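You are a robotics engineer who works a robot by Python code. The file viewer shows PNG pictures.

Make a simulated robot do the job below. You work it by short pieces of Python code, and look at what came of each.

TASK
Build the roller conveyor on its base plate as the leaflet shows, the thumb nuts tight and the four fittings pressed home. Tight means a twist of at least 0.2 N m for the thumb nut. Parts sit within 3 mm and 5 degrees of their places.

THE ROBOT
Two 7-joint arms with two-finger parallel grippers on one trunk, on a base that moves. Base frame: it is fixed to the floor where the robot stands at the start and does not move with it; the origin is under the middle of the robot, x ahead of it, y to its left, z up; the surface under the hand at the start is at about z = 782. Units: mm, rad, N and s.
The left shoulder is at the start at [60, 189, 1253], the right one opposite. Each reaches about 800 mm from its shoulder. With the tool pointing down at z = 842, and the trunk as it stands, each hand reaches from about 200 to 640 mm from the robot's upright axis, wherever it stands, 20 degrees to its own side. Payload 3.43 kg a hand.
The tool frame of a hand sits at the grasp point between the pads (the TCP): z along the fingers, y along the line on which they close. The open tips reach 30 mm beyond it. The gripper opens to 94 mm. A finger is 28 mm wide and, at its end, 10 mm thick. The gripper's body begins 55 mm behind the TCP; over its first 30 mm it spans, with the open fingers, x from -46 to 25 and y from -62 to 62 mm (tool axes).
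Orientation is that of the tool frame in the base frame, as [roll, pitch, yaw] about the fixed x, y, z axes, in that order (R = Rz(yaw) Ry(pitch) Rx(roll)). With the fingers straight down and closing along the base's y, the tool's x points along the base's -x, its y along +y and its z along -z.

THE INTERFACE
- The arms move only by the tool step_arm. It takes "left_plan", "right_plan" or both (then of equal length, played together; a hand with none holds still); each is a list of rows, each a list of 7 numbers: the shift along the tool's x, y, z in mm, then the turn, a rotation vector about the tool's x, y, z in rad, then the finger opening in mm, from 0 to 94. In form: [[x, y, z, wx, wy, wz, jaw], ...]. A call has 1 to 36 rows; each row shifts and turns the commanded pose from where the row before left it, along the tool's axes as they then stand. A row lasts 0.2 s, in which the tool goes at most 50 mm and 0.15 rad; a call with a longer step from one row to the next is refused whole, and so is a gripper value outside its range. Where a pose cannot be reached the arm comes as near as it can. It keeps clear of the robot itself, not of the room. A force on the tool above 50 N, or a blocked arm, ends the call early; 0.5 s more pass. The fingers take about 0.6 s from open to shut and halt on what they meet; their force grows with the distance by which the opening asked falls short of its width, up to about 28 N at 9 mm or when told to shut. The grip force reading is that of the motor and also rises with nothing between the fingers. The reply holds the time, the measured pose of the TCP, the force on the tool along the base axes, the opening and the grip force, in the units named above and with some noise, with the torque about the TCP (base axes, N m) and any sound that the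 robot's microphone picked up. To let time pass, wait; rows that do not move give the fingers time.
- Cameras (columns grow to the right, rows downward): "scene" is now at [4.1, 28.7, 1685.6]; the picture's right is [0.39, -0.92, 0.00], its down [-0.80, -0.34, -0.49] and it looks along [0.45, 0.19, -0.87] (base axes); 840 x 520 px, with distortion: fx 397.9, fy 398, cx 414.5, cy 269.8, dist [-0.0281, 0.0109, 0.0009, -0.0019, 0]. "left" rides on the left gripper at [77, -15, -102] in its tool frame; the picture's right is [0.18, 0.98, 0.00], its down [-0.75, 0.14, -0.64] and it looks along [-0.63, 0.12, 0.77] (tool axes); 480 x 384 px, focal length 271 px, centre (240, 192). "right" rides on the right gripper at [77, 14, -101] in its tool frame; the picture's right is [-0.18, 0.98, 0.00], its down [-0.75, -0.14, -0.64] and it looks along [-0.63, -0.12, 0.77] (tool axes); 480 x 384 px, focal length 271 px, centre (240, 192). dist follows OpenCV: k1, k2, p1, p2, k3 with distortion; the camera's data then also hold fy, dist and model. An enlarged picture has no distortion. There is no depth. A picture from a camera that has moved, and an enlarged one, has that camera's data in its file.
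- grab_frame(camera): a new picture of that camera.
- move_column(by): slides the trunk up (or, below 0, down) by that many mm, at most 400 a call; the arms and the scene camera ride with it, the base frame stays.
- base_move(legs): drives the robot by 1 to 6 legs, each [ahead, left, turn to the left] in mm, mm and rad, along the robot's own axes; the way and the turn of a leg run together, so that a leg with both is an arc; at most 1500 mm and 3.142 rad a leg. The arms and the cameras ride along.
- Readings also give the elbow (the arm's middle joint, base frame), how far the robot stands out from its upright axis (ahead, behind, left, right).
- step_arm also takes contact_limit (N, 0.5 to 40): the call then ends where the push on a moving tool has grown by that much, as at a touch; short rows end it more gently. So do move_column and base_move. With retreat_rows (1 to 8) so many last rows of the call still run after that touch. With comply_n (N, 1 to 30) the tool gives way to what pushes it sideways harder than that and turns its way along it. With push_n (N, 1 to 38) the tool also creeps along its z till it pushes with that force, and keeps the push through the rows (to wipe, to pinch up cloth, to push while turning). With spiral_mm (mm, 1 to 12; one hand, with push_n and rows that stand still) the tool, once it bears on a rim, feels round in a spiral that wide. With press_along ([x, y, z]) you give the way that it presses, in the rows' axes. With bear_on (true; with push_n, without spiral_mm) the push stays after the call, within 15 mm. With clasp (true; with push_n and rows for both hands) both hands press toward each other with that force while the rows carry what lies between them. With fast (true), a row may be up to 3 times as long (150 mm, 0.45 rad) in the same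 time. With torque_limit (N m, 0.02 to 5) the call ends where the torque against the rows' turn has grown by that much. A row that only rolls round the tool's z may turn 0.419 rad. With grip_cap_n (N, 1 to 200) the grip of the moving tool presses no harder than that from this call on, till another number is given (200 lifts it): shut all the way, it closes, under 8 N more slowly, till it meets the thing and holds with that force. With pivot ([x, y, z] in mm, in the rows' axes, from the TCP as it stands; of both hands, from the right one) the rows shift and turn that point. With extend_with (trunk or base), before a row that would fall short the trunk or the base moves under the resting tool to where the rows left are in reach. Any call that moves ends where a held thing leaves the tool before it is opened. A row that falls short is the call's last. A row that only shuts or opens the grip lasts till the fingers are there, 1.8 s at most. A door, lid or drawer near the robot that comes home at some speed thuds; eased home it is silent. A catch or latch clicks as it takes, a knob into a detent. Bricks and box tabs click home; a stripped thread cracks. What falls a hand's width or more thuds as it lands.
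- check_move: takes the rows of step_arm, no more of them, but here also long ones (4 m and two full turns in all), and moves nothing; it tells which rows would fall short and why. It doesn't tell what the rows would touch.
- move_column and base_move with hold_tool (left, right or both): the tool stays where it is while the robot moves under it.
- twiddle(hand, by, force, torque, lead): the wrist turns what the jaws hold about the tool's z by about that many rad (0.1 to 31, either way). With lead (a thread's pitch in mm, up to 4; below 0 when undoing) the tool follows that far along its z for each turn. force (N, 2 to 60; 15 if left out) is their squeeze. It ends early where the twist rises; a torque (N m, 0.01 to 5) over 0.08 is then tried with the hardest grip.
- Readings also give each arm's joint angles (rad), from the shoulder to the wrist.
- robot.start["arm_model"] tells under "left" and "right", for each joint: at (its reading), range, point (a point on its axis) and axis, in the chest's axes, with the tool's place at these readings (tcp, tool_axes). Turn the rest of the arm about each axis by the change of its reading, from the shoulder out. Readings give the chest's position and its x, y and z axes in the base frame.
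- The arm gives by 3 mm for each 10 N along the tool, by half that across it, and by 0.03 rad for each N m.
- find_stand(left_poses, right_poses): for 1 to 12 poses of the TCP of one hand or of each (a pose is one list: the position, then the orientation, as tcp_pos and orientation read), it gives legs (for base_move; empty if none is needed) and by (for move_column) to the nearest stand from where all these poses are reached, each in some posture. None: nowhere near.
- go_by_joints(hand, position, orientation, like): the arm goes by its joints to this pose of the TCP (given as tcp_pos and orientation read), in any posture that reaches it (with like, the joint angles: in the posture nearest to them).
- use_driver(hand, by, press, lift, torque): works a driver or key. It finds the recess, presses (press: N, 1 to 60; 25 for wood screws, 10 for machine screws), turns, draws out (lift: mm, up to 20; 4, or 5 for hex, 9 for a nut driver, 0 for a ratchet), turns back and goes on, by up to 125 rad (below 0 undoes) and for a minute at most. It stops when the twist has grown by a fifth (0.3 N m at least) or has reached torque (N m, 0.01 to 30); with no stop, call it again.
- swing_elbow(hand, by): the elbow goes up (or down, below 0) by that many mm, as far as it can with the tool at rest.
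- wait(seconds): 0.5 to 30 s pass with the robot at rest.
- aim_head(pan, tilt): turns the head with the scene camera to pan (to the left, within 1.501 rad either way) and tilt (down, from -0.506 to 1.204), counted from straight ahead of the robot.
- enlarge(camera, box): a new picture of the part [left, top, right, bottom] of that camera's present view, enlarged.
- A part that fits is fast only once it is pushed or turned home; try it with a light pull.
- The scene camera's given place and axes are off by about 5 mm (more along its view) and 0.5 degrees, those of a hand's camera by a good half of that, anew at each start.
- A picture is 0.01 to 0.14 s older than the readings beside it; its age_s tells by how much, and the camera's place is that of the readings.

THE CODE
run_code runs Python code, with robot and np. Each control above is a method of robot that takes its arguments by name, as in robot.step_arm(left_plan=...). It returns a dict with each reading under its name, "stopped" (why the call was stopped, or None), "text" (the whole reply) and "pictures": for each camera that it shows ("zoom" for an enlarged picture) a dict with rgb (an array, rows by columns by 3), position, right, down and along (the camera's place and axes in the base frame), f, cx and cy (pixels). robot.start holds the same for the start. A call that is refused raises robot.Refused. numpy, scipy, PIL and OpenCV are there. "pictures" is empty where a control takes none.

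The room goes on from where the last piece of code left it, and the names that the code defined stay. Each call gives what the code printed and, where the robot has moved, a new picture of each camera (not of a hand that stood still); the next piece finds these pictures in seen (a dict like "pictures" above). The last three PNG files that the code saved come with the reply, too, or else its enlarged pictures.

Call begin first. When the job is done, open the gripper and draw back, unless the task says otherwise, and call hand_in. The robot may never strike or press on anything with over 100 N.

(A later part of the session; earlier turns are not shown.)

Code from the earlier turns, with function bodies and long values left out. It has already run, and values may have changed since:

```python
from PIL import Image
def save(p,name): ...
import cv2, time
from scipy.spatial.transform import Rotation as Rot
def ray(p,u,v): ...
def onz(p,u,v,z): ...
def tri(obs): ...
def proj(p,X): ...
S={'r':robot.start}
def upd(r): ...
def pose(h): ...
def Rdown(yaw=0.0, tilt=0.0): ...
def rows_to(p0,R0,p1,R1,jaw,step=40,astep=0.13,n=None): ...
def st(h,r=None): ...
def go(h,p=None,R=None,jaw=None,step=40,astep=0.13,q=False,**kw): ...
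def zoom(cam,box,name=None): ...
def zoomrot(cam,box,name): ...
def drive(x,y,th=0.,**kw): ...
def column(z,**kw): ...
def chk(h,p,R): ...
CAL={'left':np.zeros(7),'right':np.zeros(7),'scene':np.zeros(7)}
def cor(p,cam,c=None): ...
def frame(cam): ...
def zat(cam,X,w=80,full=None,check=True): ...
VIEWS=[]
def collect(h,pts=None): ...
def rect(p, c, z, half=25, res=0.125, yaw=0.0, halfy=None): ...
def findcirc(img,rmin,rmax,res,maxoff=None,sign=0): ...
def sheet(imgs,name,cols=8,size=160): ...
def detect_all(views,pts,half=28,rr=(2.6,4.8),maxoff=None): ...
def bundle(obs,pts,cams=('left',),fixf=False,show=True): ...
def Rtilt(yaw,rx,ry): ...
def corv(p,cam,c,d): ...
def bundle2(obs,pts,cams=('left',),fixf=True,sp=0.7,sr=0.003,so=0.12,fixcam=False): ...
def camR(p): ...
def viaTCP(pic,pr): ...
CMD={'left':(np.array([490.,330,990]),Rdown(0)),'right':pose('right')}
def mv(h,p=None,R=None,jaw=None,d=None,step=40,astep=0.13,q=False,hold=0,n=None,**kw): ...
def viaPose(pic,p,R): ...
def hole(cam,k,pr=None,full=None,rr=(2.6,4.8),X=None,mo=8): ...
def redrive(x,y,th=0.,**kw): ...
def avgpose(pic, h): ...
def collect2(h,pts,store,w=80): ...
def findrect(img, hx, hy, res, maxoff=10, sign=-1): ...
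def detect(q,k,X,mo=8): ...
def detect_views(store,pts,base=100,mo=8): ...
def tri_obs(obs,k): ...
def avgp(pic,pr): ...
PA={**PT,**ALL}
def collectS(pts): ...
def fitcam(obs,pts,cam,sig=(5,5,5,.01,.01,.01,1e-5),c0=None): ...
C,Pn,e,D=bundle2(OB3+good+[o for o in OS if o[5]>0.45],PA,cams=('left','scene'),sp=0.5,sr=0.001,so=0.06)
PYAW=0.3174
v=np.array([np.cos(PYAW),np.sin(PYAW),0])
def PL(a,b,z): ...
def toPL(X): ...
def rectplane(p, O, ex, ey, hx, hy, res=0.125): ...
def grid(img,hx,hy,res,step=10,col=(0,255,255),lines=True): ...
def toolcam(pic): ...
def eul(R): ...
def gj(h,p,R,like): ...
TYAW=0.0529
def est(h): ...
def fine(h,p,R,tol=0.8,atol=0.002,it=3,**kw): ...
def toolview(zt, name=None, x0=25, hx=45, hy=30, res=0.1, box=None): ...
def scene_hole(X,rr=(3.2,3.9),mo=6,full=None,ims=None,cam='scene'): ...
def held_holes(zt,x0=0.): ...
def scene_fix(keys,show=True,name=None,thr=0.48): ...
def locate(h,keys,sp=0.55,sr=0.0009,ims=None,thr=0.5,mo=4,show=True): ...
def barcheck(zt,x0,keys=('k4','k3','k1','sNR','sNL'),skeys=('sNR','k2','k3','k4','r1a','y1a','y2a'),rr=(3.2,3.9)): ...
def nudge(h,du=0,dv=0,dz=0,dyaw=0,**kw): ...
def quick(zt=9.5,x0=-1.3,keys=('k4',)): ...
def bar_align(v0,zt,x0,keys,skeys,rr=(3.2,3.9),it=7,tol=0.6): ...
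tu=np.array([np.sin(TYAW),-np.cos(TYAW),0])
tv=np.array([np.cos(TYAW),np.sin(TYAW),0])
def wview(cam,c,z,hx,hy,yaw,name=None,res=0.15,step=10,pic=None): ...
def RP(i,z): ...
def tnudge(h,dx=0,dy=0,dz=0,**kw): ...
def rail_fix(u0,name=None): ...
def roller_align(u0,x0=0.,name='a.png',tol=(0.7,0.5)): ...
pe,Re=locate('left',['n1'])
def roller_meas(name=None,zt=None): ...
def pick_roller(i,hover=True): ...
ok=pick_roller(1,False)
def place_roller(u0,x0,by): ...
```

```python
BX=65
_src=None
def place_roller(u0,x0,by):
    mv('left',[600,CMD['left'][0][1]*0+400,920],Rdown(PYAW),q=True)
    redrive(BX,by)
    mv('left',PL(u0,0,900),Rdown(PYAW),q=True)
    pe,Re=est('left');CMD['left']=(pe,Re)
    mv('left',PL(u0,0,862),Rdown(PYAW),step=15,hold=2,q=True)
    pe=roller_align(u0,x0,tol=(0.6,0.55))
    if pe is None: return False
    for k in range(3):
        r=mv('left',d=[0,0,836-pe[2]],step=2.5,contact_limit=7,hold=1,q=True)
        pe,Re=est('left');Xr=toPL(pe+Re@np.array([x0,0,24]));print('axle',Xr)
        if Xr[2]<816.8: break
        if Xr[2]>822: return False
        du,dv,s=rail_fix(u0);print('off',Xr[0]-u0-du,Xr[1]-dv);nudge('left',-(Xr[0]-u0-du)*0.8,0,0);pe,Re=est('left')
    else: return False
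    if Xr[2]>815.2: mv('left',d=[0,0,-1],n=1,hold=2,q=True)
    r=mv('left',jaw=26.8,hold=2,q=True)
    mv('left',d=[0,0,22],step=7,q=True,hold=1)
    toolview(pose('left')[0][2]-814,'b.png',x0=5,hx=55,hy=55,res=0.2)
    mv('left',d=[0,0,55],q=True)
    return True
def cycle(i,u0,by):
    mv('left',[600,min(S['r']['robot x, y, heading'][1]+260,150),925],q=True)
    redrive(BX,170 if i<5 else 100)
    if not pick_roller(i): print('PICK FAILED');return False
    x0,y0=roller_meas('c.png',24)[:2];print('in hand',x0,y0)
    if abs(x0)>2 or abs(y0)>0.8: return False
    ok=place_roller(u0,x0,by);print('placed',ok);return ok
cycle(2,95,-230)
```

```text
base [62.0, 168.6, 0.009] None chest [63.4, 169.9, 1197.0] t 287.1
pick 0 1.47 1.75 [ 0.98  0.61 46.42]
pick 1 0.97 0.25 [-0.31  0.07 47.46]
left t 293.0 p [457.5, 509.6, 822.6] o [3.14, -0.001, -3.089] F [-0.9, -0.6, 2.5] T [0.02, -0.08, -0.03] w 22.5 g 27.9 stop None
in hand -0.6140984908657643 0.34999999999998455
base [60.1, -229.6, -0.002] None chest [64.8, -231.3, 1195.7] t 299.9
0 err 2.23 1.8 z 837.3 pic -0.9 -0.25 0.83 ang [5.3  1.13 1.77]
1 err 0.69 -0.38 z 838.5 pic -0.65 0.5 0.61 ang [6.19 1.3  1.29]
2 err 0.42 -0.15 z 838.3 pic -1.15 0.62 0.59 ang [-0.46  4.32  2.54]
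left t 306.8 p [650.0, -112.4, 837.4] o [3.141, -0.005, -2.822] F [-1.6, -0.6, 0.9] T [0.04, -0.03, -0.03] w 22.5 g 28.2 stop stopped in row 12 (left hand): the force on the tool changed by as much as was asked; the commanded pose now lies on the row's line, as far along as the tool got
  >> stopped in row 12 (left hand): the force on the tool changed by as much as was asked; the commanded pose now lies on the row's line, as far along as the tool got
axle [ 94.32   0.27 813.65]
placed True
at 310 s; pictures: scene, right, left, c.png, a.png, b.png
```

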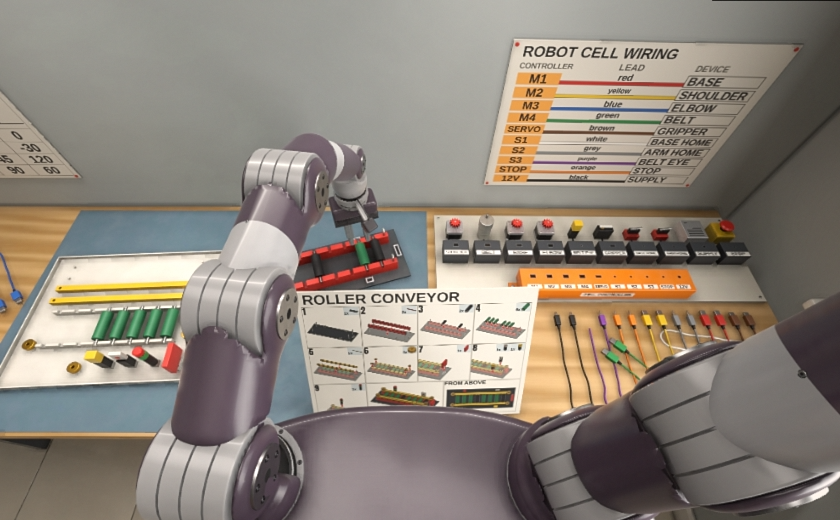

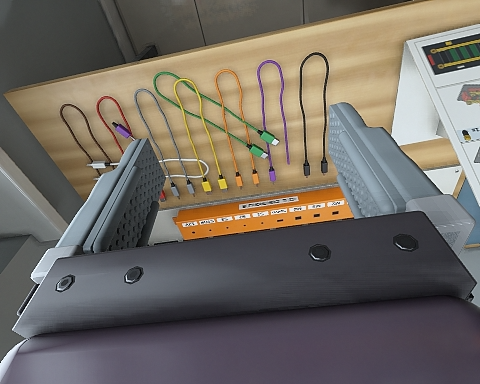

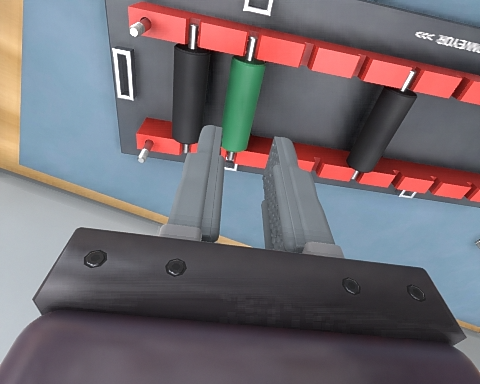

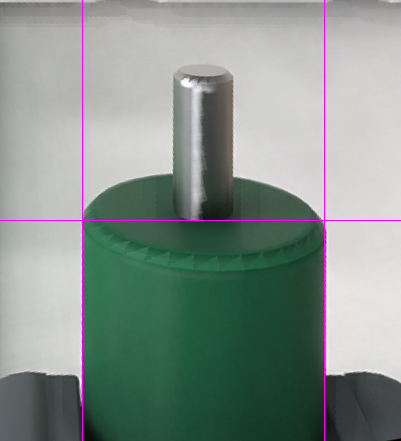

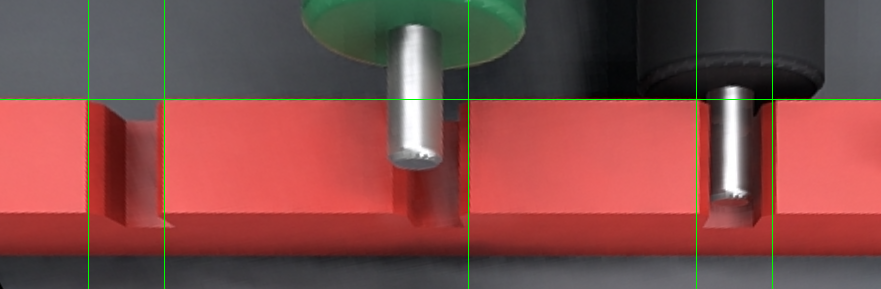

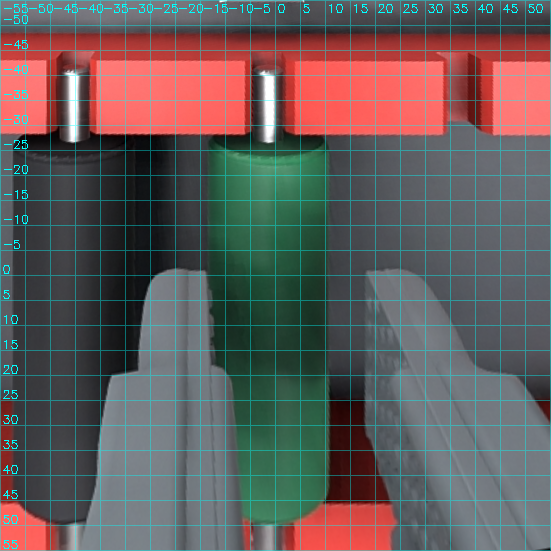

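```python
ok=cycle(3,57,-190)
if ok: ok=cycle(4,19,-160)
```

```text
base [67.6, 164.5, 0.001] None chest [68.0, 161.5, 1196.3] t 313.7
pick 0 2.25 -0.25 [ 1.35 -0.2  46.57]
pick 1 -0.2 0.05 [-0.73 -0.08 46.13]
left t 319.5 p [458.4, 470.2, 825.0] o [3.139, -0.004, -3.094] F [1.5, 0.0, 1.7] T [0.02, 0.02, -0.01] w 22.6 g 28.2 stop None
in hand -0.12601270849880564 -0.05000000000001403
base [68.6, -196.7, 0.004] None chest [67.3, -196.5, 1196.4] t 325.9
0 err 0.4 2.08 z 837.9 pic -0.1 0.5 0.74 ang [ 1.35 -1.26  2.88]
1 err -0.16 1.42 z 837.5 pic 0.35 -0.38 0.82 ang [ 1.31 -0.03  2.52]
2 err -0.05 -0.82 z 836.5 pic -0.35 -0.25 0.81 ang [ 0.14 -1.2   2.47]
3 err 0.04 0.29 z 836.1 pic 0.6 0.12 0.82 ang [0.77 0.45 2.49]
left t 333.5 p [637.7, -77.0, 839.8] o [-3.141, -0.003, -2.823] F [1.2, -1.0, 0.1] T [-0.03, -0.02, 0.01] w 22.6 g 28.3 stop stopped in row 11 (left hand): the force on the tool changed by as much as was asked; the commanded pose now lies on the row's line, as far along as the tool got
  >> stopped in row 11 (left hand): the force on the tool changed by as much as was asked; the commanded pose now lies on the row's line, as far along as the tool got
axle [ 56.88  -0.6  816.12]
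placed True
base [62.5, 176.8, 0.001] None chest [65.0, 176.8, 1195.8] t 341.4
pick 0 1.77 -1.75 [ 0.83 -1.53 45.82]
pick 1 0.2 -0.35 [-1.2  -1.27 46.24]
left t 347.8 p [460.7, 432.0, 825.7] o [3.141, -0.001, -3.092] F [0.9, -0.4, 0.5] T [0.02, -0.06, 0.04] w 22.6 g 28.1 stop None
in hand 0.1668387609213653 0.04999999999998561
base [71.0, -152.0, -0.003] None chest [68.4, -154.4, 1196.3] t 354.5
0 err -0.31 -0.87 z 837.4 pic 0.5 0.38 0.53 ang [ 2.07 -5.09 -1.18]
1 err -0.23 0.04 z 837.0 pic 0.0 -0.25 0.8 ang [ 2.36 -5.   -1.14]
left t 360.1 p [626.9, -41.3, 840.5] o [3.141, 0.001, -2.825] F [0.2, -1.0, -0.4] T [0.0, 0.01, 0.05] w 22.6 g 27.8 stop stopped in row 11 (left hand): the force on the tool changed by as much as was asked; the commanded pose now lies on the row's line, as far along as the tool got
  >> stopped in row 11 (left hand): the force on the tool changed by as much as was asked; the commanded pose now lies on the row's line, as far along as the tool got
axle [ 19.16  -0.21 816.57]
placed True
at 365 s; pictures: scene, right, left, c.png, a.png, b.png
```

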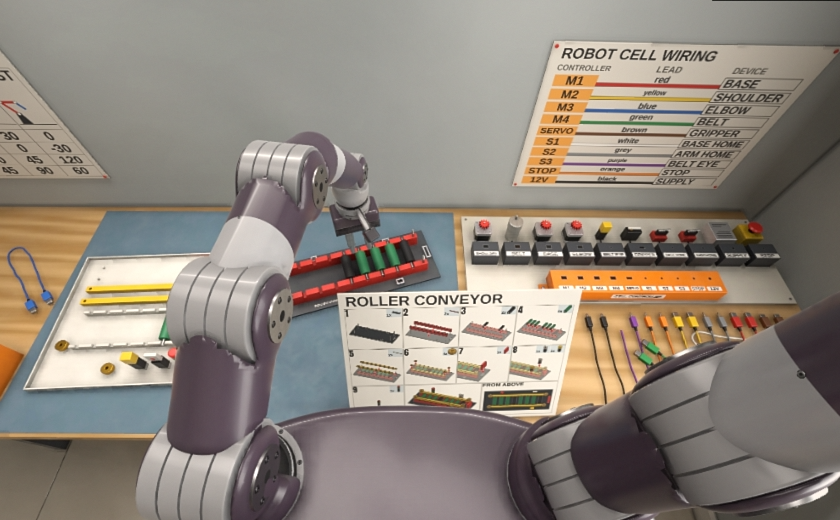

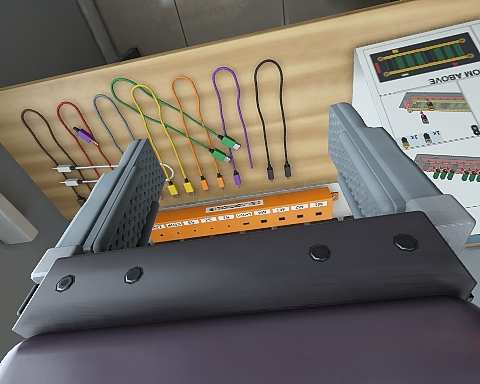

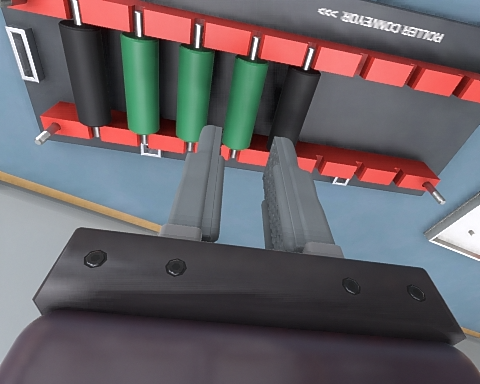

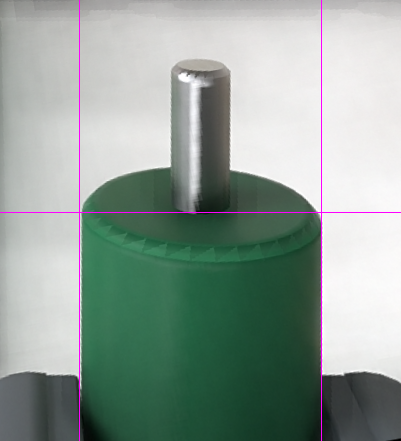

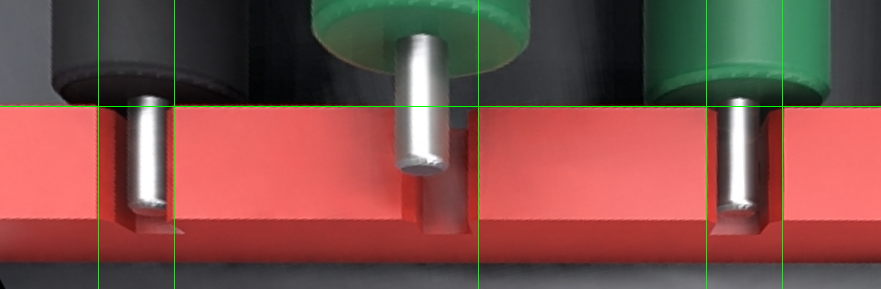

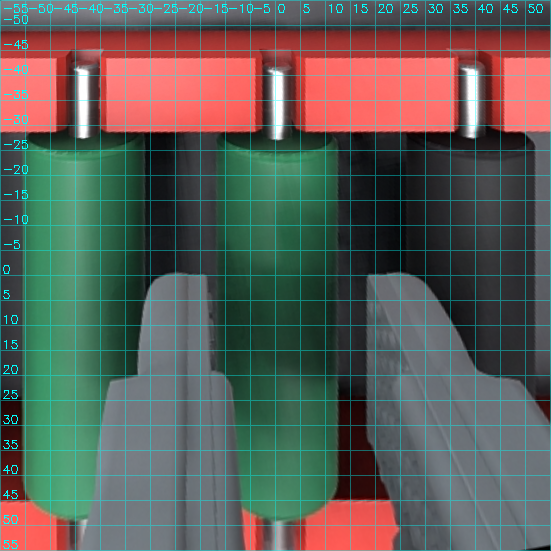

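```python
ok=cycle(5,-57,-120)
if ok: ok=cycle(6,-95,-90)
if ok: ok=cycle(7,-133,-60)
```

```text
base [57.8, 93.5, 0.009] None chest [60.9, 97.2, 1197.7] t 368.2
pick 0 2.25 1.45 [ 1.09  1.52 46.51]
pick 1 -0.2 -0.15 [-0.96 -0.5  46.53]
left t 374.8 p [461.5, 395.7, 823.5] o [-3.14, -0.001, -3.088] F [-0.3, 0.3, -0.9] T [0.0, 0.0, -0.03] w 22.5 g 27.4 stop None
in hand -1.2974185861795107 0.2499999999999849
base [63.3, -116.2, -0.003] None chest [65.9, -117.7, 1196.6] t 380.7
0 err -2.2 2.16 z 837.8 pic -0.4 -0.75 0.8 ang [-1.51 -2.2  -0.36]
1 err -1.04 0.29 z 838.6 pic -0.65 0.88 0.66 ang [-2.92 -1.96  0.14]
2 err 0.48 -0.2 z 839.1 pic 0.5 -0.25 0.77 ang [-2.65 -2.25 -0.21]
axle [-56.97  -0.3  814.44]
placed True
base [65.3, 100.0, -0.004] None chest [66.8, 102.1, 1196.7] t 393.8
pick 0 -0.0 1.15 [-0.91  0.6  46.88]
pick 1 0.78 0.55 [-0.06  0.32 47.1 ]
left t 399.6 p [465.5, 356.5, 824.4] o [-3.141, -0.002, -3.088] F [-0.3, -0.8, 0.4] T [-0.02, 0.0, 0.04] w 22.7 g 28.3 stop None
in hand 1.7287132644956316 -0.05000000000001403
base [65.3, -87.2, -0.001] None chest [68.0, -92.7, 1196.8] t 405.4
0 err 0.34 -1.91 z 839.4 pic 0.5 0.75 0.69 ang [ 1.63  0.26 -5.28]
1 err 0.5 -0.47 z 839.9 pic 1.1 0.25 0.5 ang [-0.05  1.51 -4.81]
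left t 411.6 p [592.3, 68.2, 840.0] o [3.139, -0.001, -2.83] F [-1.5, -0.3, 0.0] T [0.01, 0.03, 0.08] w 22.7 g 28.2 stop stopped in row 13 (left hand): the force on the tool changed by as much as was asked; the commanded pose now lies on the row's line, as far along as the tool got
  >> stopped in row 13 (left hand): the force on the tool changed by as much as was asked; the commanded pose now lies on the row's line, as far along as the tool got
axle [-95.37  -0.12 816.11]
placed True
base [65.7, 97.8, 0.006] None chest [67.0, 95.4, 1197.7] t 418.9
pick 0 0.01 0.95 [-1.35  1.06 44.62]
pick 1 0.89 -0.65 [-0.49 -0.92 44.97]
left t 424.6 p [466.9, 320.3, 824.4] o [3.141, -0.005, -3.086] F [-0.4, -0.3, 0.2] T [0.01, -0.02, 0.01] w 22.5 g 28.1 stop None
in hand 0.7525416997617143 0.04999999999998561
base [66.6, -68.3, -0.001] None chest [66.8, -66.8, 1195.0] t 430.5
0 err 0.46 -0.68 z 835.7 pic 0.25 -0.12 0.82 ang [-3.96 -1.05  4.94]
1 err 0.42 -0.78 z 835.8 pic 0.25 -0.12 0.82 ang [-3.83 -0.95  4.81]
2 err 0.64 0.29 z 837.2 pic 0.0 0.5 0.76 ang [-4.45 -1.31  4.55]
left t 437.3 p [579.5, 102.3, 839.1] o [3.14, -0.003, -2.823] F [-0.8, 3.1, -0.2] T [0.05, 0.02, 0.01] w 22.5 g 27.8 stop stopped in row 12 (left hand): the force on the tool changed by as much as was asked; the commanded pose now lies on the row's line, as far along as the tool got
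  >> stopped in row 12 (left hand): the force on the tool changed by as much as was asked; the commanded pose now lies on the row's line, as far along as the tool got
axle [-131.76   -0.94  815.42]
placed True
at 442 s; pictures: scene, right, left, c.png, a.png, b.png
```

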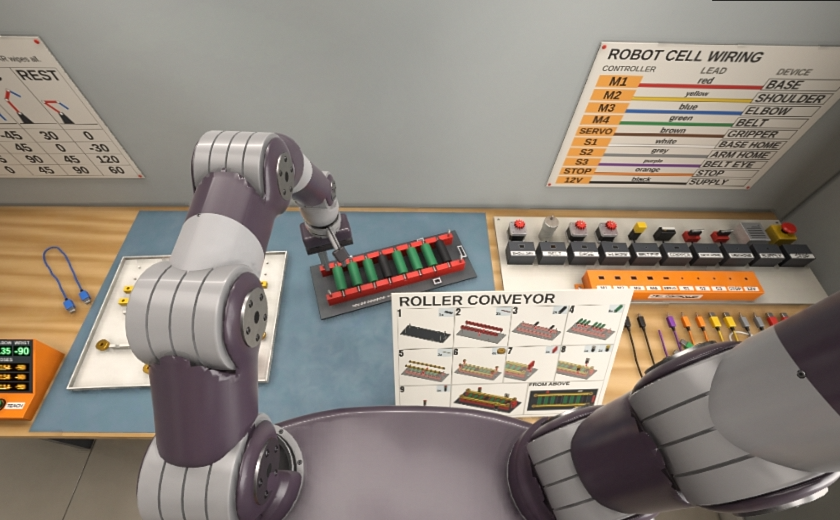

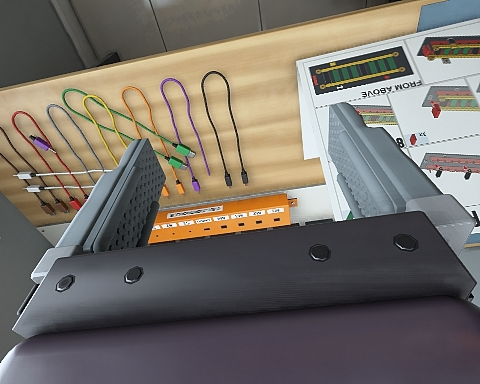

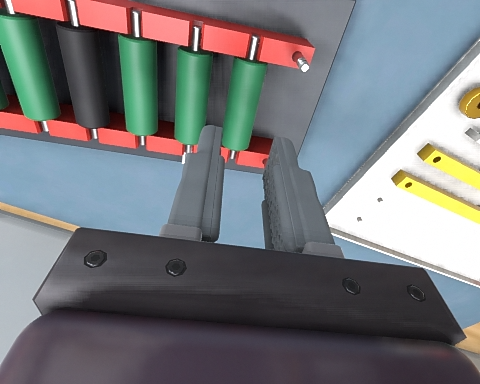

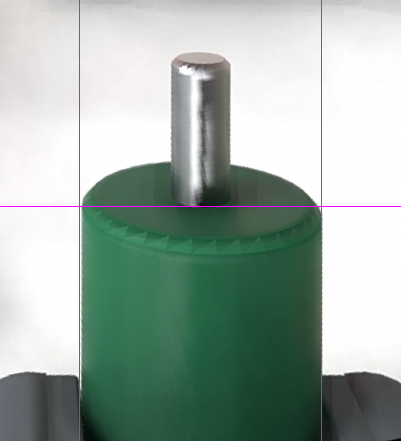

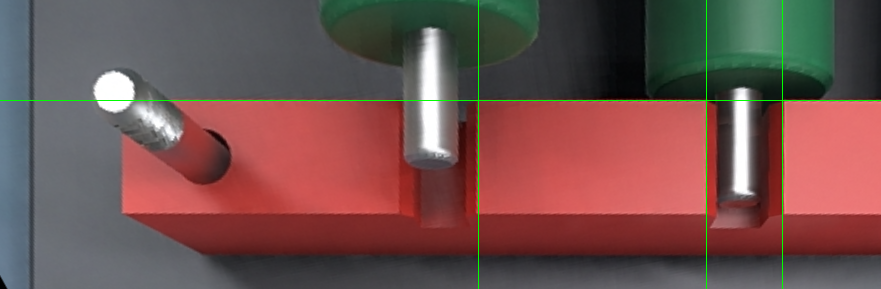

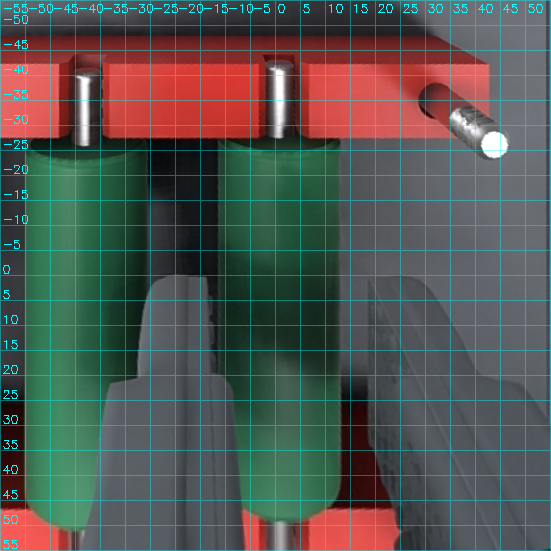

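```python
mv('left',[560,250,960],q=True)
mv('left',[420,450,1000],Rdown(0),q=True,hold=2)
scene_fix(['sFR','sNR','k3','k4','sNL','sFL','y1b','y2b'])
save(zat('scene',PL(0,0,810),w=190),'a.png')
q=corv(avgp(VIEWS[1][2]['y2b'],VIEWS[1][3]),'left',CAL['left'],D[1])
O=PA['y2b']-7*tv;O[2]=795
i1=grid(rectplane(q,O,tu,[0,0,-1],20,15,0.08),20,15,0.08,2.5)
q=corv(avgp(VIEWS[1][2]['r2b'],VIEWS[1][3]),'left',CAL['left'],D[1])
O=PA['r2b']-7*tv;O[2]=800
i2=grid(rectplane(q,O,tu,[0,0,-1],20,20,0.08),20,20,0.08,2.5)
Image.fromarray(np.vstack([i1,i2])).save('b.png')
```

```text
fix ['sFR', 'sNR', 'k3', 'k4', 'sNL', 'sFL', 'y1b', 'y2b'] 0.29 [ 0.39 -0.16  0.23] [-0.07 -0.15  0.01]
at 445 s; pictures: scene, left, a.png, b.png
```

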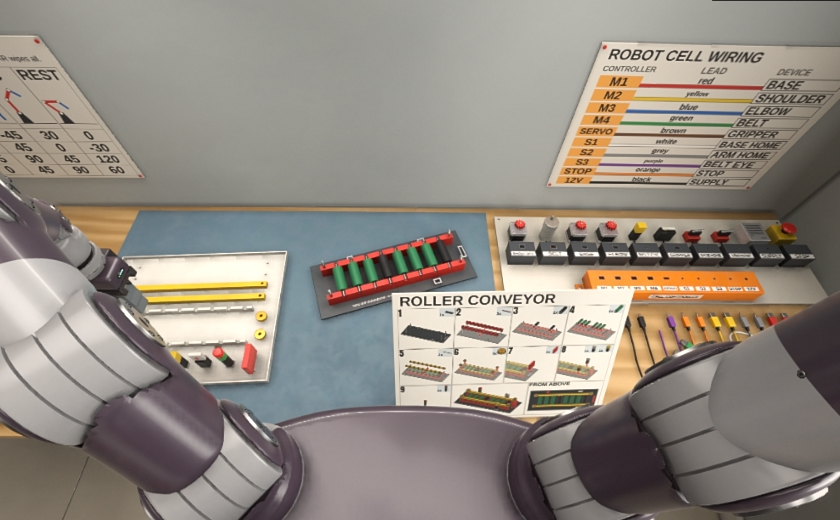

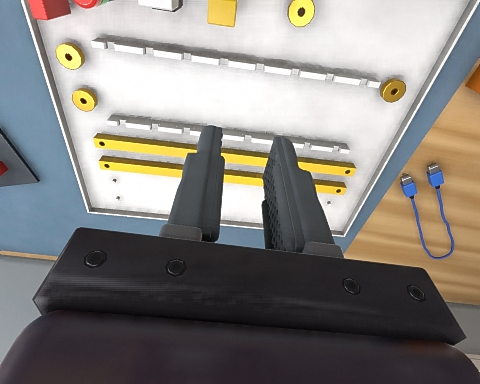

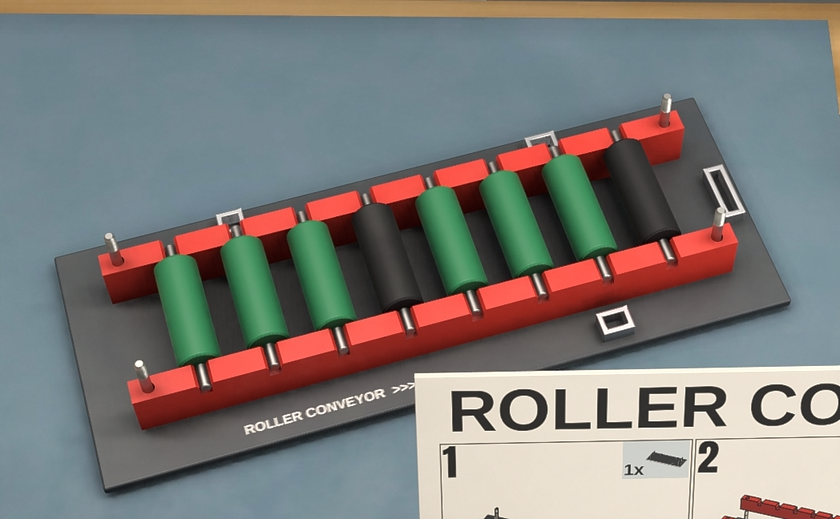

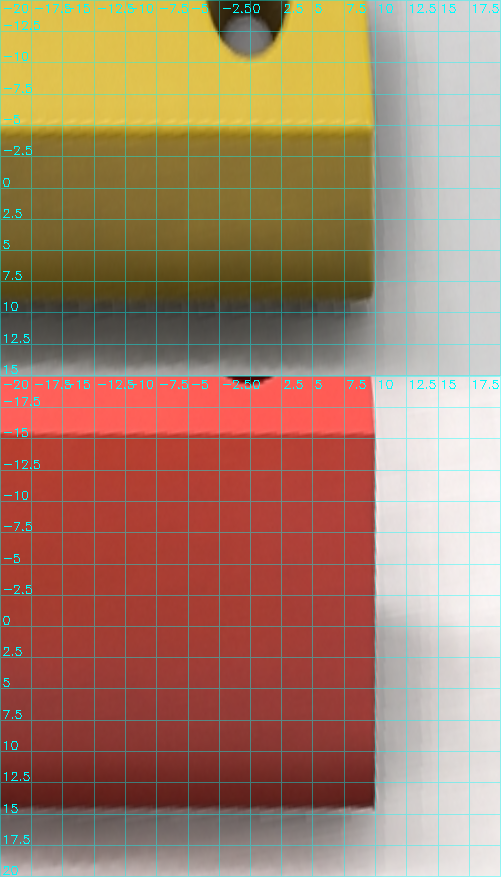

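```python
def pick_bar(k):
    c=(PA[k+'a']+PA[k+'b'])/2;Rb=Rdown(TYAW-np.pi/2)
    mv('left',[c[0],c[1],920],Rb,jaw=24,q=True)
    pe,Re=est('left');CMD['left']=(pe,Re)
    fine('left',[c[0],c[1],838],Rb,it=2)
    pe,Re=est('left');toolview(pe[2]-799.3,'c.png',x0=20,hy=25,res=0.2)
    r=mv('left',d=[c[0]-pe[0],c[1]-pe[1],820.8-pe[2]],contact_limit=6,step=6,hold=1)
    if r['stopped']: return None
    r=mv('left',jaw=0,hold=3);pg,Rg=est('left');g=Rg.T@(c-pg);print('grip',pg,g)
    mv('left',d=[0,0,25],step=8,q=True)
    mv('left',[600,330,930],step=25,hold=1)
    toolview(g[2],'b.png',x0=20,res=0.2)
    return g
mv('left',[520,250,980],q=True)
redrive(BX,150)
g=pick_bar('y1')
```

```text
base [63.3, 151.1, 0.01] None chest [65.0, 153.0, 1196.1] t 449.0
fine err [-0.39  0.99 -0.8 ] [-6.54 -7.06  0.  ] j [0.257, 1.002, 0.482, 1.141, 0.017, 0.51, -1.796]
left t 455.4 p [568.4, 457.0, 820.9] o [3.135, 0.007, 1.623] F [-1.7, 0.1, -0.6] T [0.01, -0.02, -0.02] w 23.8 g 0.0 stop None
left t 456.5 p [568.7, 456.7, 822.6] o [3.137, 0.007, 1.624] F [-0.2, 0.0, -0.7] T [-0.06, -0.03, 0.02] w 13.0 g 27.7 stop None
grip [568.05 457.09 822.28] [ 0.73 -0.65 22.94]
left t 459.7 p [599.2, 330.0, 930.5] o [3.134, 0.005, 1.623] F [0.2, -0.3, -0.7] T [-0.02, 0.0, 0.03] w 13.0 g 27.7 stop None
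at 460 s; pictures: scene, right, left, c.png, b.png
```

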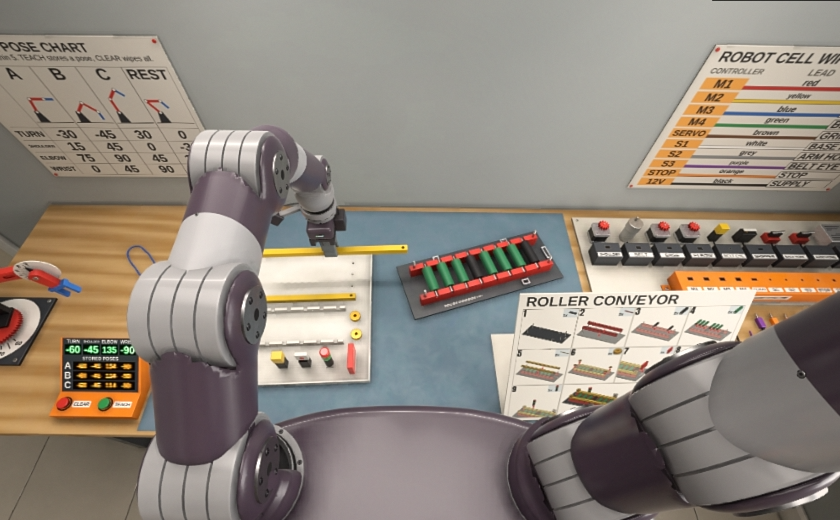

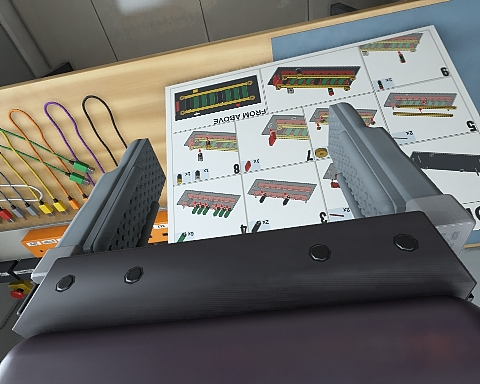

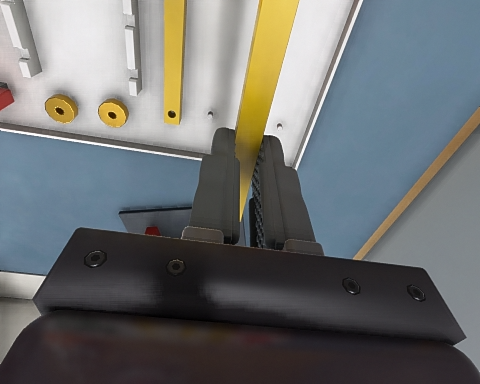

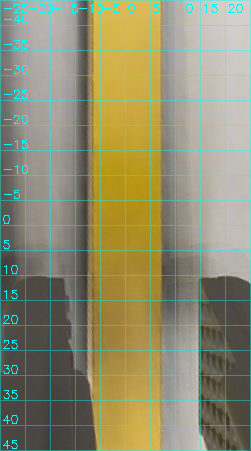

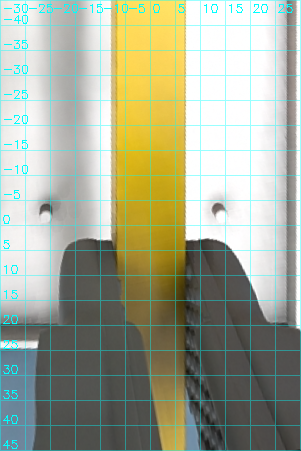

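```python
def bar_align2(v0,zt,x0,slope,skeys,keys=(),rr=(3.3,4.0),it=8,tol=0.6,ztop=864.5):
    for i in range(it):
        pe,Re=locate('left',keys,show=False) if keys else est('left')
        scene_fix(skeys,show=False)
        W=[pe+Re@np.array([x0+sx,0.05,zt+sx*slope]) for sx in(162.1,-162.1)];E=[toPL(w) for w in W]
        Y,s,o=scene_hole(W[1],rr=rr);Y=toPL(Y)
        dd=(Y-E[1])[:2]*np.array([0.9,0.4]) if s>0.6 else np.zeros(2)
        eL=E[0][:2]+dd-[-162.1,v0];eR=E[1][:2]+dd-[162.1,v0];zl,zr=E[0][2],E[1][2]
        print(i,'errL',eL,'errR',eR,'head-hand',(Y-E[1])[:2],round(s,2),'z',zl.round(1),zr.round(1))
        if max(np.linalg.norm(eL),np.linalg.norm(eR))<tol+0.05*i and abs(zl-zr)<3: return True
        m=(eL+eR)/2;ya=(eR[1]-eL[1])/324.2;dz=ztop-(zl+zr)/2;dz=dz if abs(dz)>1.2 else 0
        if abs(zl-zr)>2.5:
            p,R=CMD['left'];mv('left',p,Rot.from_rotvec(v*(zr-zl)/324.2*0.8).as_matrix()@R,q=True,hold=1)
        if abs(ya)>0.003:
            sg=np.sign(ya);nudge('left',0,0,0,sg*0.04,hold=1);nudge('left',-m[0],-m[1],dz,-sg*0.04-ya*0.8)
        else: nudge('left',-m[0]*0.9,-m[1]*0.9,dz,0)
    return False
Rg=Rot.from_euler('xyz',[3.136,0.007,1.623]).as_matrix();a=Rg.T@(-tu);slope=a[2]/a[0];print(a,slope)
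Rp=Rdown(PYAW-np.pi/2)@Rot.from_euler('y',np.arctan(slope)).as_matrix();print(Rp@np.array([1,0,slope])*1000)
redrive(BX+2,-130)
mv('left',PL(0,42,925),Rp,step=20,astep=0.08,q=True)
CMD['left']=est('left')
mv('left',PL(0.7,42,889),Rp,step=10,hold=2)
ok=bar_align2(42,22.6,0.7,slope,('sNR','k3','k4','y2a'),keys=('k4',));print(ok)
save(zat('scene',PL(120,42,850),w=140),'b.png')
```

```text
[ 1.   -0.   -0.01] -0.007003899252151806
[-312.11  950.07   -0.  ]
base [61.9, -133.4, -0.006] None chest [65.4, -132.9, 1195.4] t 462.1
left t 465.1 p [663.8, -10.1, 887.3] o [-3.141, 0.003, 1.888] F [0.2, -0.5, -0.9] T [-0.02, 0.0, 0.0] w 13.0 g 28.2 stop None
0 errL [0.52 2.  ] errR [0.52 2.22] head-hand [-0.41 -0.43] 0.84 z 866.1 864.8
1 errL [-1.12  0.05] errR [-1.12  0.74] head-hand [-0.16 -0.76] 0.84 z 867.0 865.7
2 errL [ 0.11 -0.41] errR [0.12 0.24] head-hand [-0.33 -0.59] 0.85 z 864.8 863.7
True
at 467 s; pictures: scene, right, left, b.png
```

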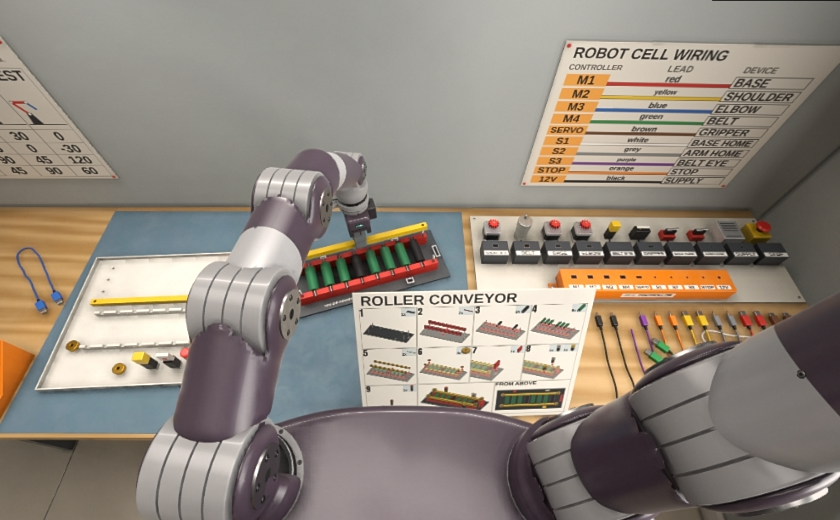

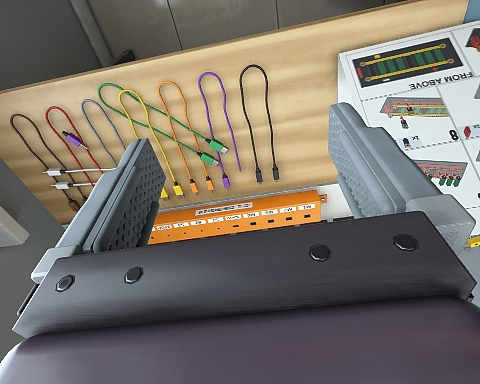

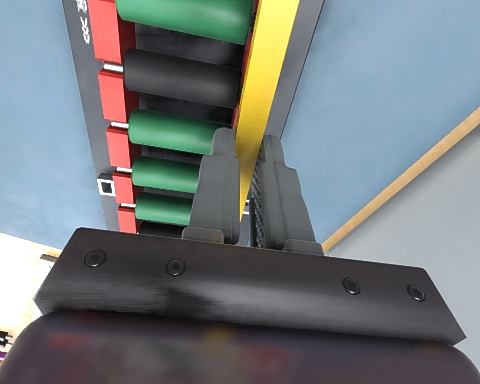

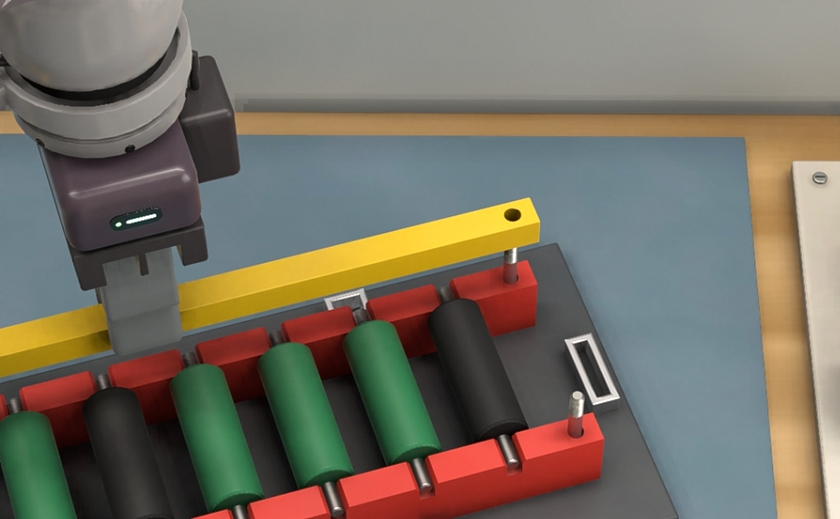

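```python
def bar_state(zt,x0,slope):
    pe,Re=est('left');W=pe+Re@np.array([x0-162.1,0.05,zt-162.1*slope]);Y,s,o=scene_hole(W,rr=(3.3,4.0));print('right end: hand',toPL(W),'head',toPL(Y),round(s,2))
r=mv('left',d=[0,0,-10],step=2,contact_limit=3.5,hold=1)
bar_state(22.6,0.4,slope)
save(zat('scene',PL(120,42,850),w=140),'b.png')
```

```text
left t 468.0 p [662.3, -10.8, 882.7] o [-3.141, 0.003, 1.888] F [-0.4, 0.2, -0.3] T [0.04, 0.03, -0.06] w 13.0 g 28.3 stop stopped in row 5 (left hand): the force on the tool changed by as much as was asked; the commanded pose now lies on the row's line, as far along as the tool got
  >> stopped in row 5 (left hand): the force on the tool changed by as much as was asked; the commanded pose now lies on the row's line, as far along as the tool got
right end: hand [163.39  42.12 859.6 ] head [162.04  42.   859.6 ] 0.85
at 468 s; pictures: scene, left, b.png
```

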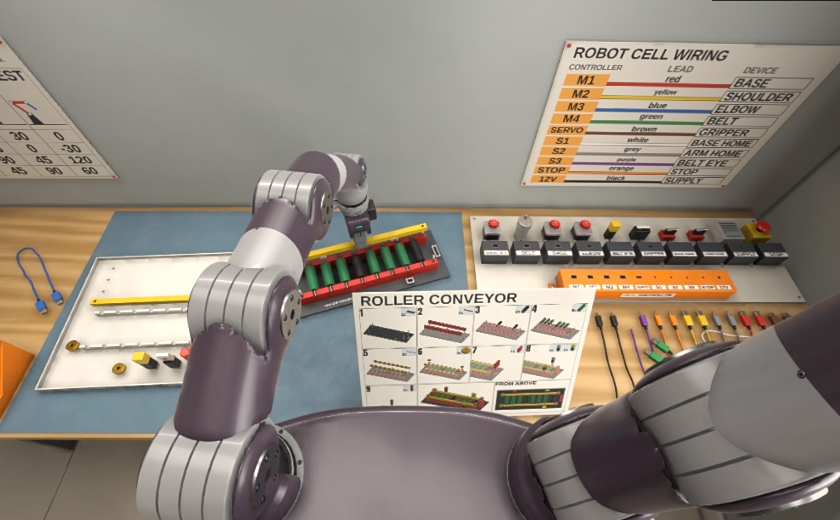

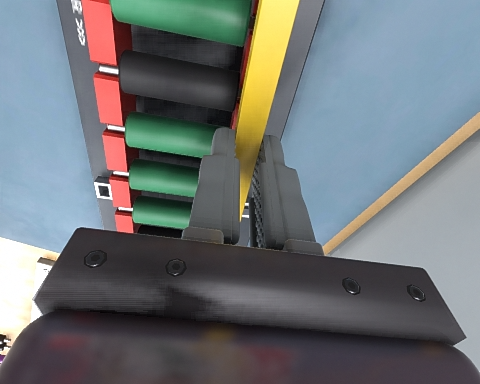

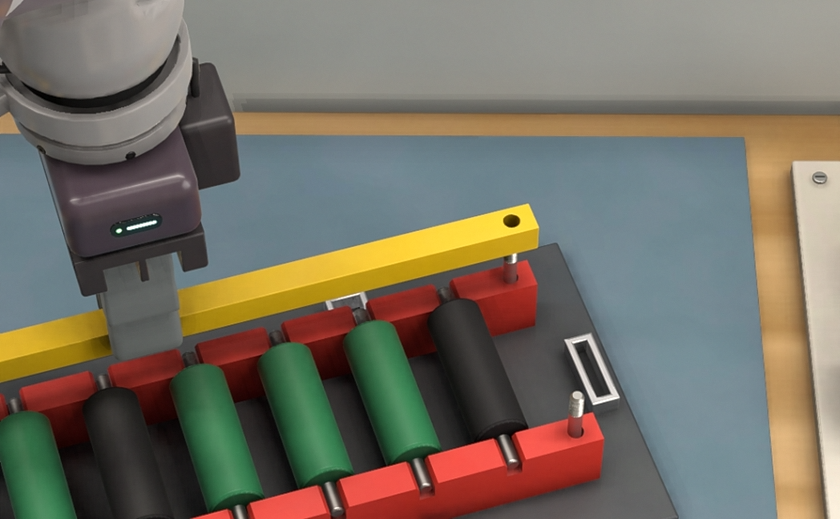

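```python
pe,Re=locate('left',['k4']);print([toPL(pe+Re@np.array([0.9+sx,0.05,22.6+sx*slope])) for sx in(162.1,-162.1)])
r=mv('left',d=[0,0,-7],step=1,contact_limit=5,hold=1)
scene_fix(('sNR','k3','k4','y2a'));bar_state(22.6,0.9,slope)
save(zat('scene',PL(120,42,850),w=140),'b.png');toolview(22.6,'c.png',x0=20,res=0.2);
```

```text
locate ['k4'] [ 0.81  0.62 -0.86] [ 0.35 -0.28  0.11]
[array([-161.66,   43.1 ,  860.  ]), array([162.55,  43.11, 858.7 ])]
left t 469.9 p [662.2, -10.7, 875.0] o [-3.141, 0.003, 1.89] F [0.0, -0.4, -0.8] T [0.02, 0.01, -0.01] w 13.0 g 27.9 stop None
fix ['sNR', 'k3', 'k4', 'y2a'] 0.28 [0.27 0.19 0.19] [ 0.23 -0.06 -0.06]
right end: hand [162.87  42.23 851.99] head [162.16  41.71 851.99] 0.82
at 470 s; pictures: scene, left, b.png, c.png
```

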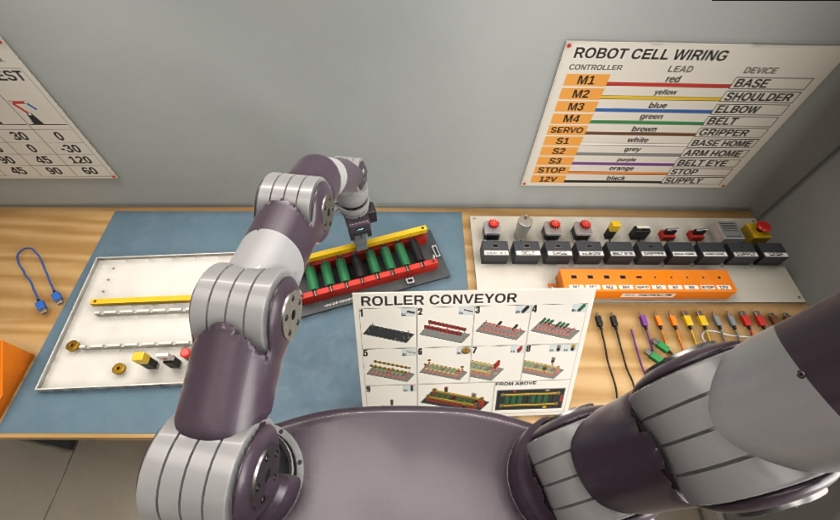

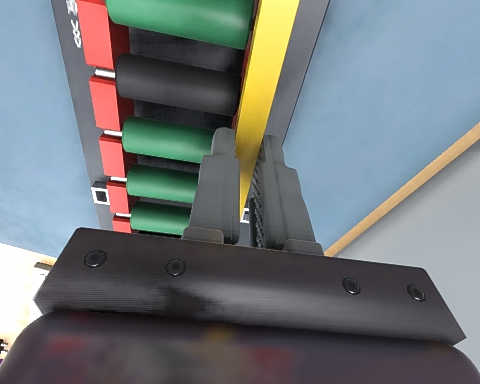

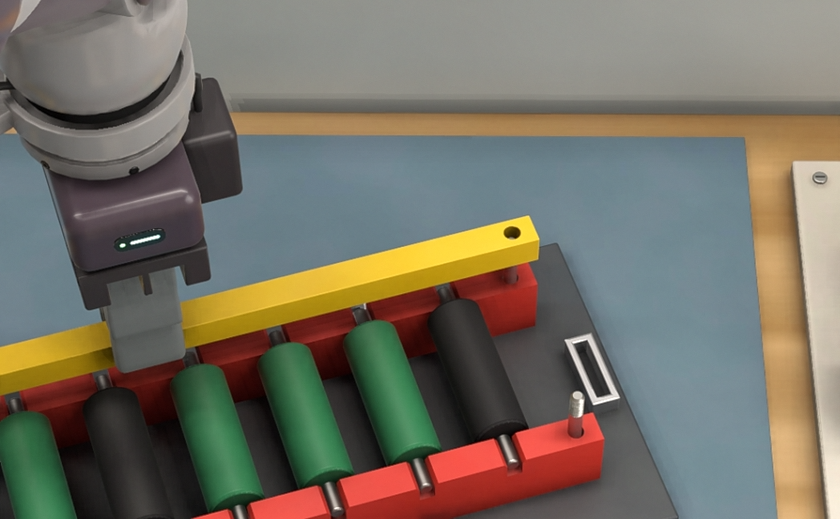

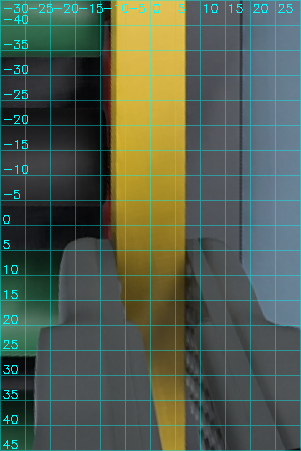

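```python
r=mv('left',d=[0,0,-22],step=2,contact_limit=6,hold=1)
pe,Re=est('left');print(pe)
if pe[2]<859.5:
    if r['stopped']: mv('left',d=[0,0,-1],n=1,hold=2)
    r=mv('left',jaw=24,hold=2)
    mv('left',d=[0,0,45],step=12,q=True)
    mv('left',[590,100,960],q=True)
    mv('left',[520,280,980],q=True,hold=2)
    scene_fix(['sFR','sNR','k3','k4','sNL','sFL'])
    save(zat('scene',PL(0,0,810),w=190),'b.png')
```

```text
left t 473.1 p [662.6, -10.7, 856.8] o [-3.141, 0.005, 1.888] F [-0.2, -0.7, -0.2] T [-0.08, -0.01, -0.03] w 13.0 g 28.7 stop stopped in row 12 (left hand): the force on the tool changed by as much as was asked; the commanded pose now lies on the row's line, as far along as the tool got
  >> stopped in row 12 (left hand): the force on the tool changed by as much as was asked; the commanded pose now lies on the row's line, as far along as the tool got
[661.52 -10.44 856.76]
left t 473.7 p [662.7, -10.7, 856.7] o [-3.136, 0.005, 1.888] F [-3.8, -0.7, 3.3] T [-0.19, 0.03, -0.12] w 13.0 g 28.6 stop None
left t 475.1 p [662.5, -10.4, 856.8] o [-3.137, 0.003, 1.888] F [0.6, 0.2, 0.1] T [0.03, -0.03, -0.01] w 24.1 g 0.1 stop None
fix ['sFR', 'sNR', 'k3', 'k4', 'sNL', 'sFL'] 0.26 [ 0.44 -0.03  0.1 ] [ 0.07 -0.15  0.15]
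at 479 s; pictures: scene, left, b.png
```

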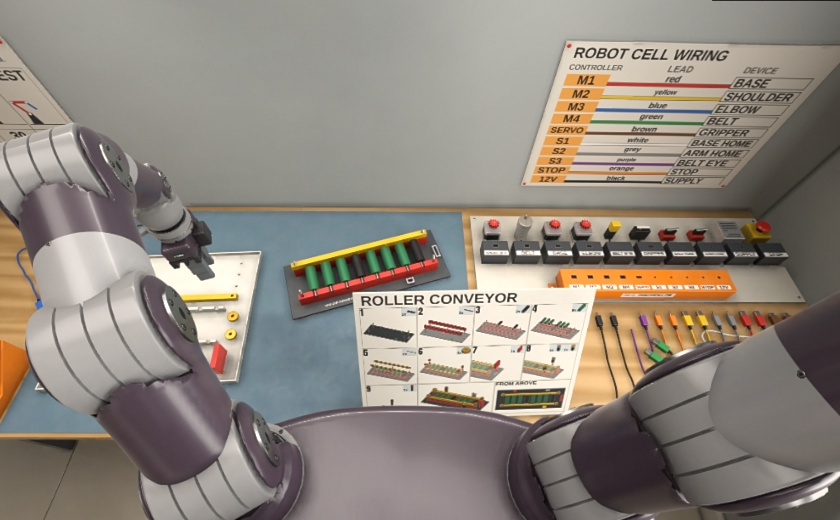

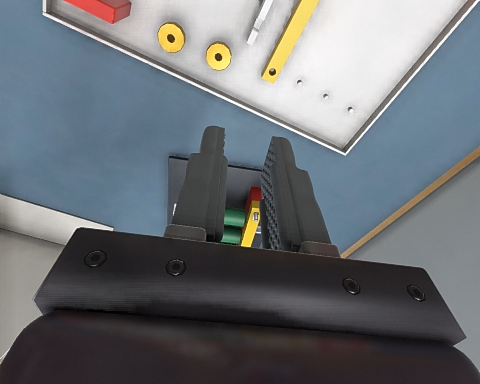

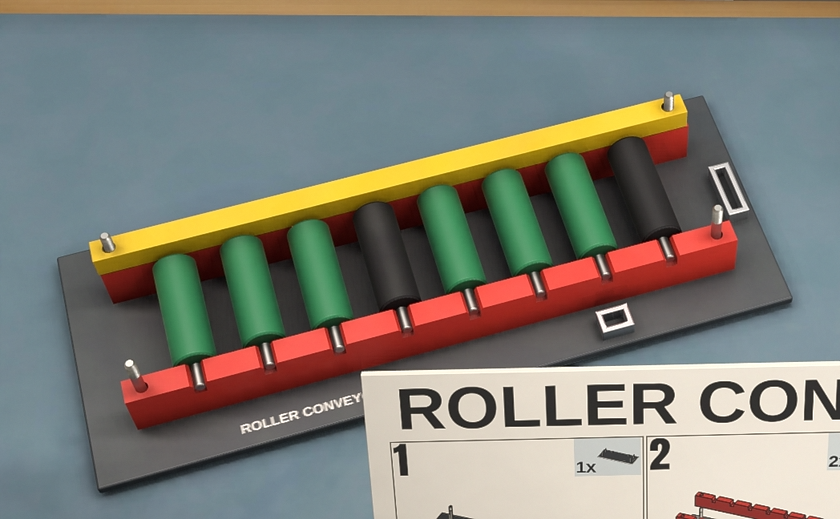

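```python
def pick_bar(k):
    c=(PA[k+'a']+PA[k+'b'])/2;Rb=Rdown(TYAW-np.pi/2)
    mv('left',[c[0],c[1],920],Rb,jaw=23,q=True)
    CMD['left']=est('left')
    fine('left',[c[0],c[1],838],Rb,it=2)
    pe,Re=est('left')
    r=mv('left',d=[c[0]-pe[0],c[1]-pe[1],820.3-pe[2]],contact_limit=6,step=6,hold=1)
    if r['stopped']: return None,None
    r=mv('left',jaw=0,hold=3);pg,Rg=est('left');g=Rg.T@(c-pg);print('grip',pg,g)
    mv('left',d=[0,0,25],step=8,q=True)
    mv('left',[600,330,930],step=25,hold=1)
    a=Rg.T@(-tu);return g,a[2]/a[0]
redrive(BX,150)
g,slope=pick_bar('y2');print(slope)
if g is not None:
    Rp=Rdown(PYAW-np.pi/2)@Rot.from_euler('y',np.arctan(slope)).as_matrix()
    redrive(BX,-130)
    mv('left',PL(0,-42,925),Rp,step=20,astep=0.08,q=True)
    CMD['left']=est('left')
    mv('left',PL(g[0],-42,866.5+g[2]),Rp,step=10,hold=2)
    ok=bar_align2(-42,g[2]-0.2,g[0],slope,('sFR','k4','k3'));print(ok)
    save(zat('scene',PL(120,-42,850),w=140),'b.png')
```

```text
base [67.8, 148.0, 0.001] None chest [66.5, 148.7, 1195.9] t 481.9
fine err [ 0.96 -2.1   1.22] [ 1.42  4.88 -3.34] j [0.279, 0.894, 0.572, 1.262, -0.005, 0.417, -1.798]
left t 487.0 p [532.8, 458.1, 819.1] o [-3.136, -0.001, 1.621] F [0.6, -0.4, -0.7] T [-0.01, -0.03, 0.01] w 23.2 g 0.1 stop None
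left t 488.2 p [532.9, 457.8, 819.3] o [-3.137, -0.002, 1.621] F [-0.2, 0.8, 1.5] T [0.43, -0.02, 0.17] w 13.0 g 28.3 stop None
grip [532.46 457.33 819.92] [-1.56  1.1  20.58]
left t 491.3 p [600.9, 330.4, 929.6] o [-3.135, -0.001, 1.618] F [0.3, 0.4, -1.7] T [0.03, 0.01, 0.01] w 13.0 g 28.2 stop None
0.0006831561301150543
base [63.3, -129.5, 0.005] None chest [64.4, -127.9, 1195.7] t 493.9
left t 496.5 p [580.5, -34.1, 886.1] o [-3.141, 0.0, 1.89] F [0.1, -0.2, -0.9] T [0.02, -0.01, 0.03] w 13.0 g 27.7 stop None
0 errL [ 0.64 -1.07] errR [ 0.64 -0.71] head-hand [ 0.68 -0.57] 0.85 z 866.2 866.6
1 errL [-0.11  0.2 ] errR [-0.11  0.54] head-hand [0.57 0.64] 0.85 z 863.3 864.0
True
at 497 s; pictures: scene, left, b.png
```

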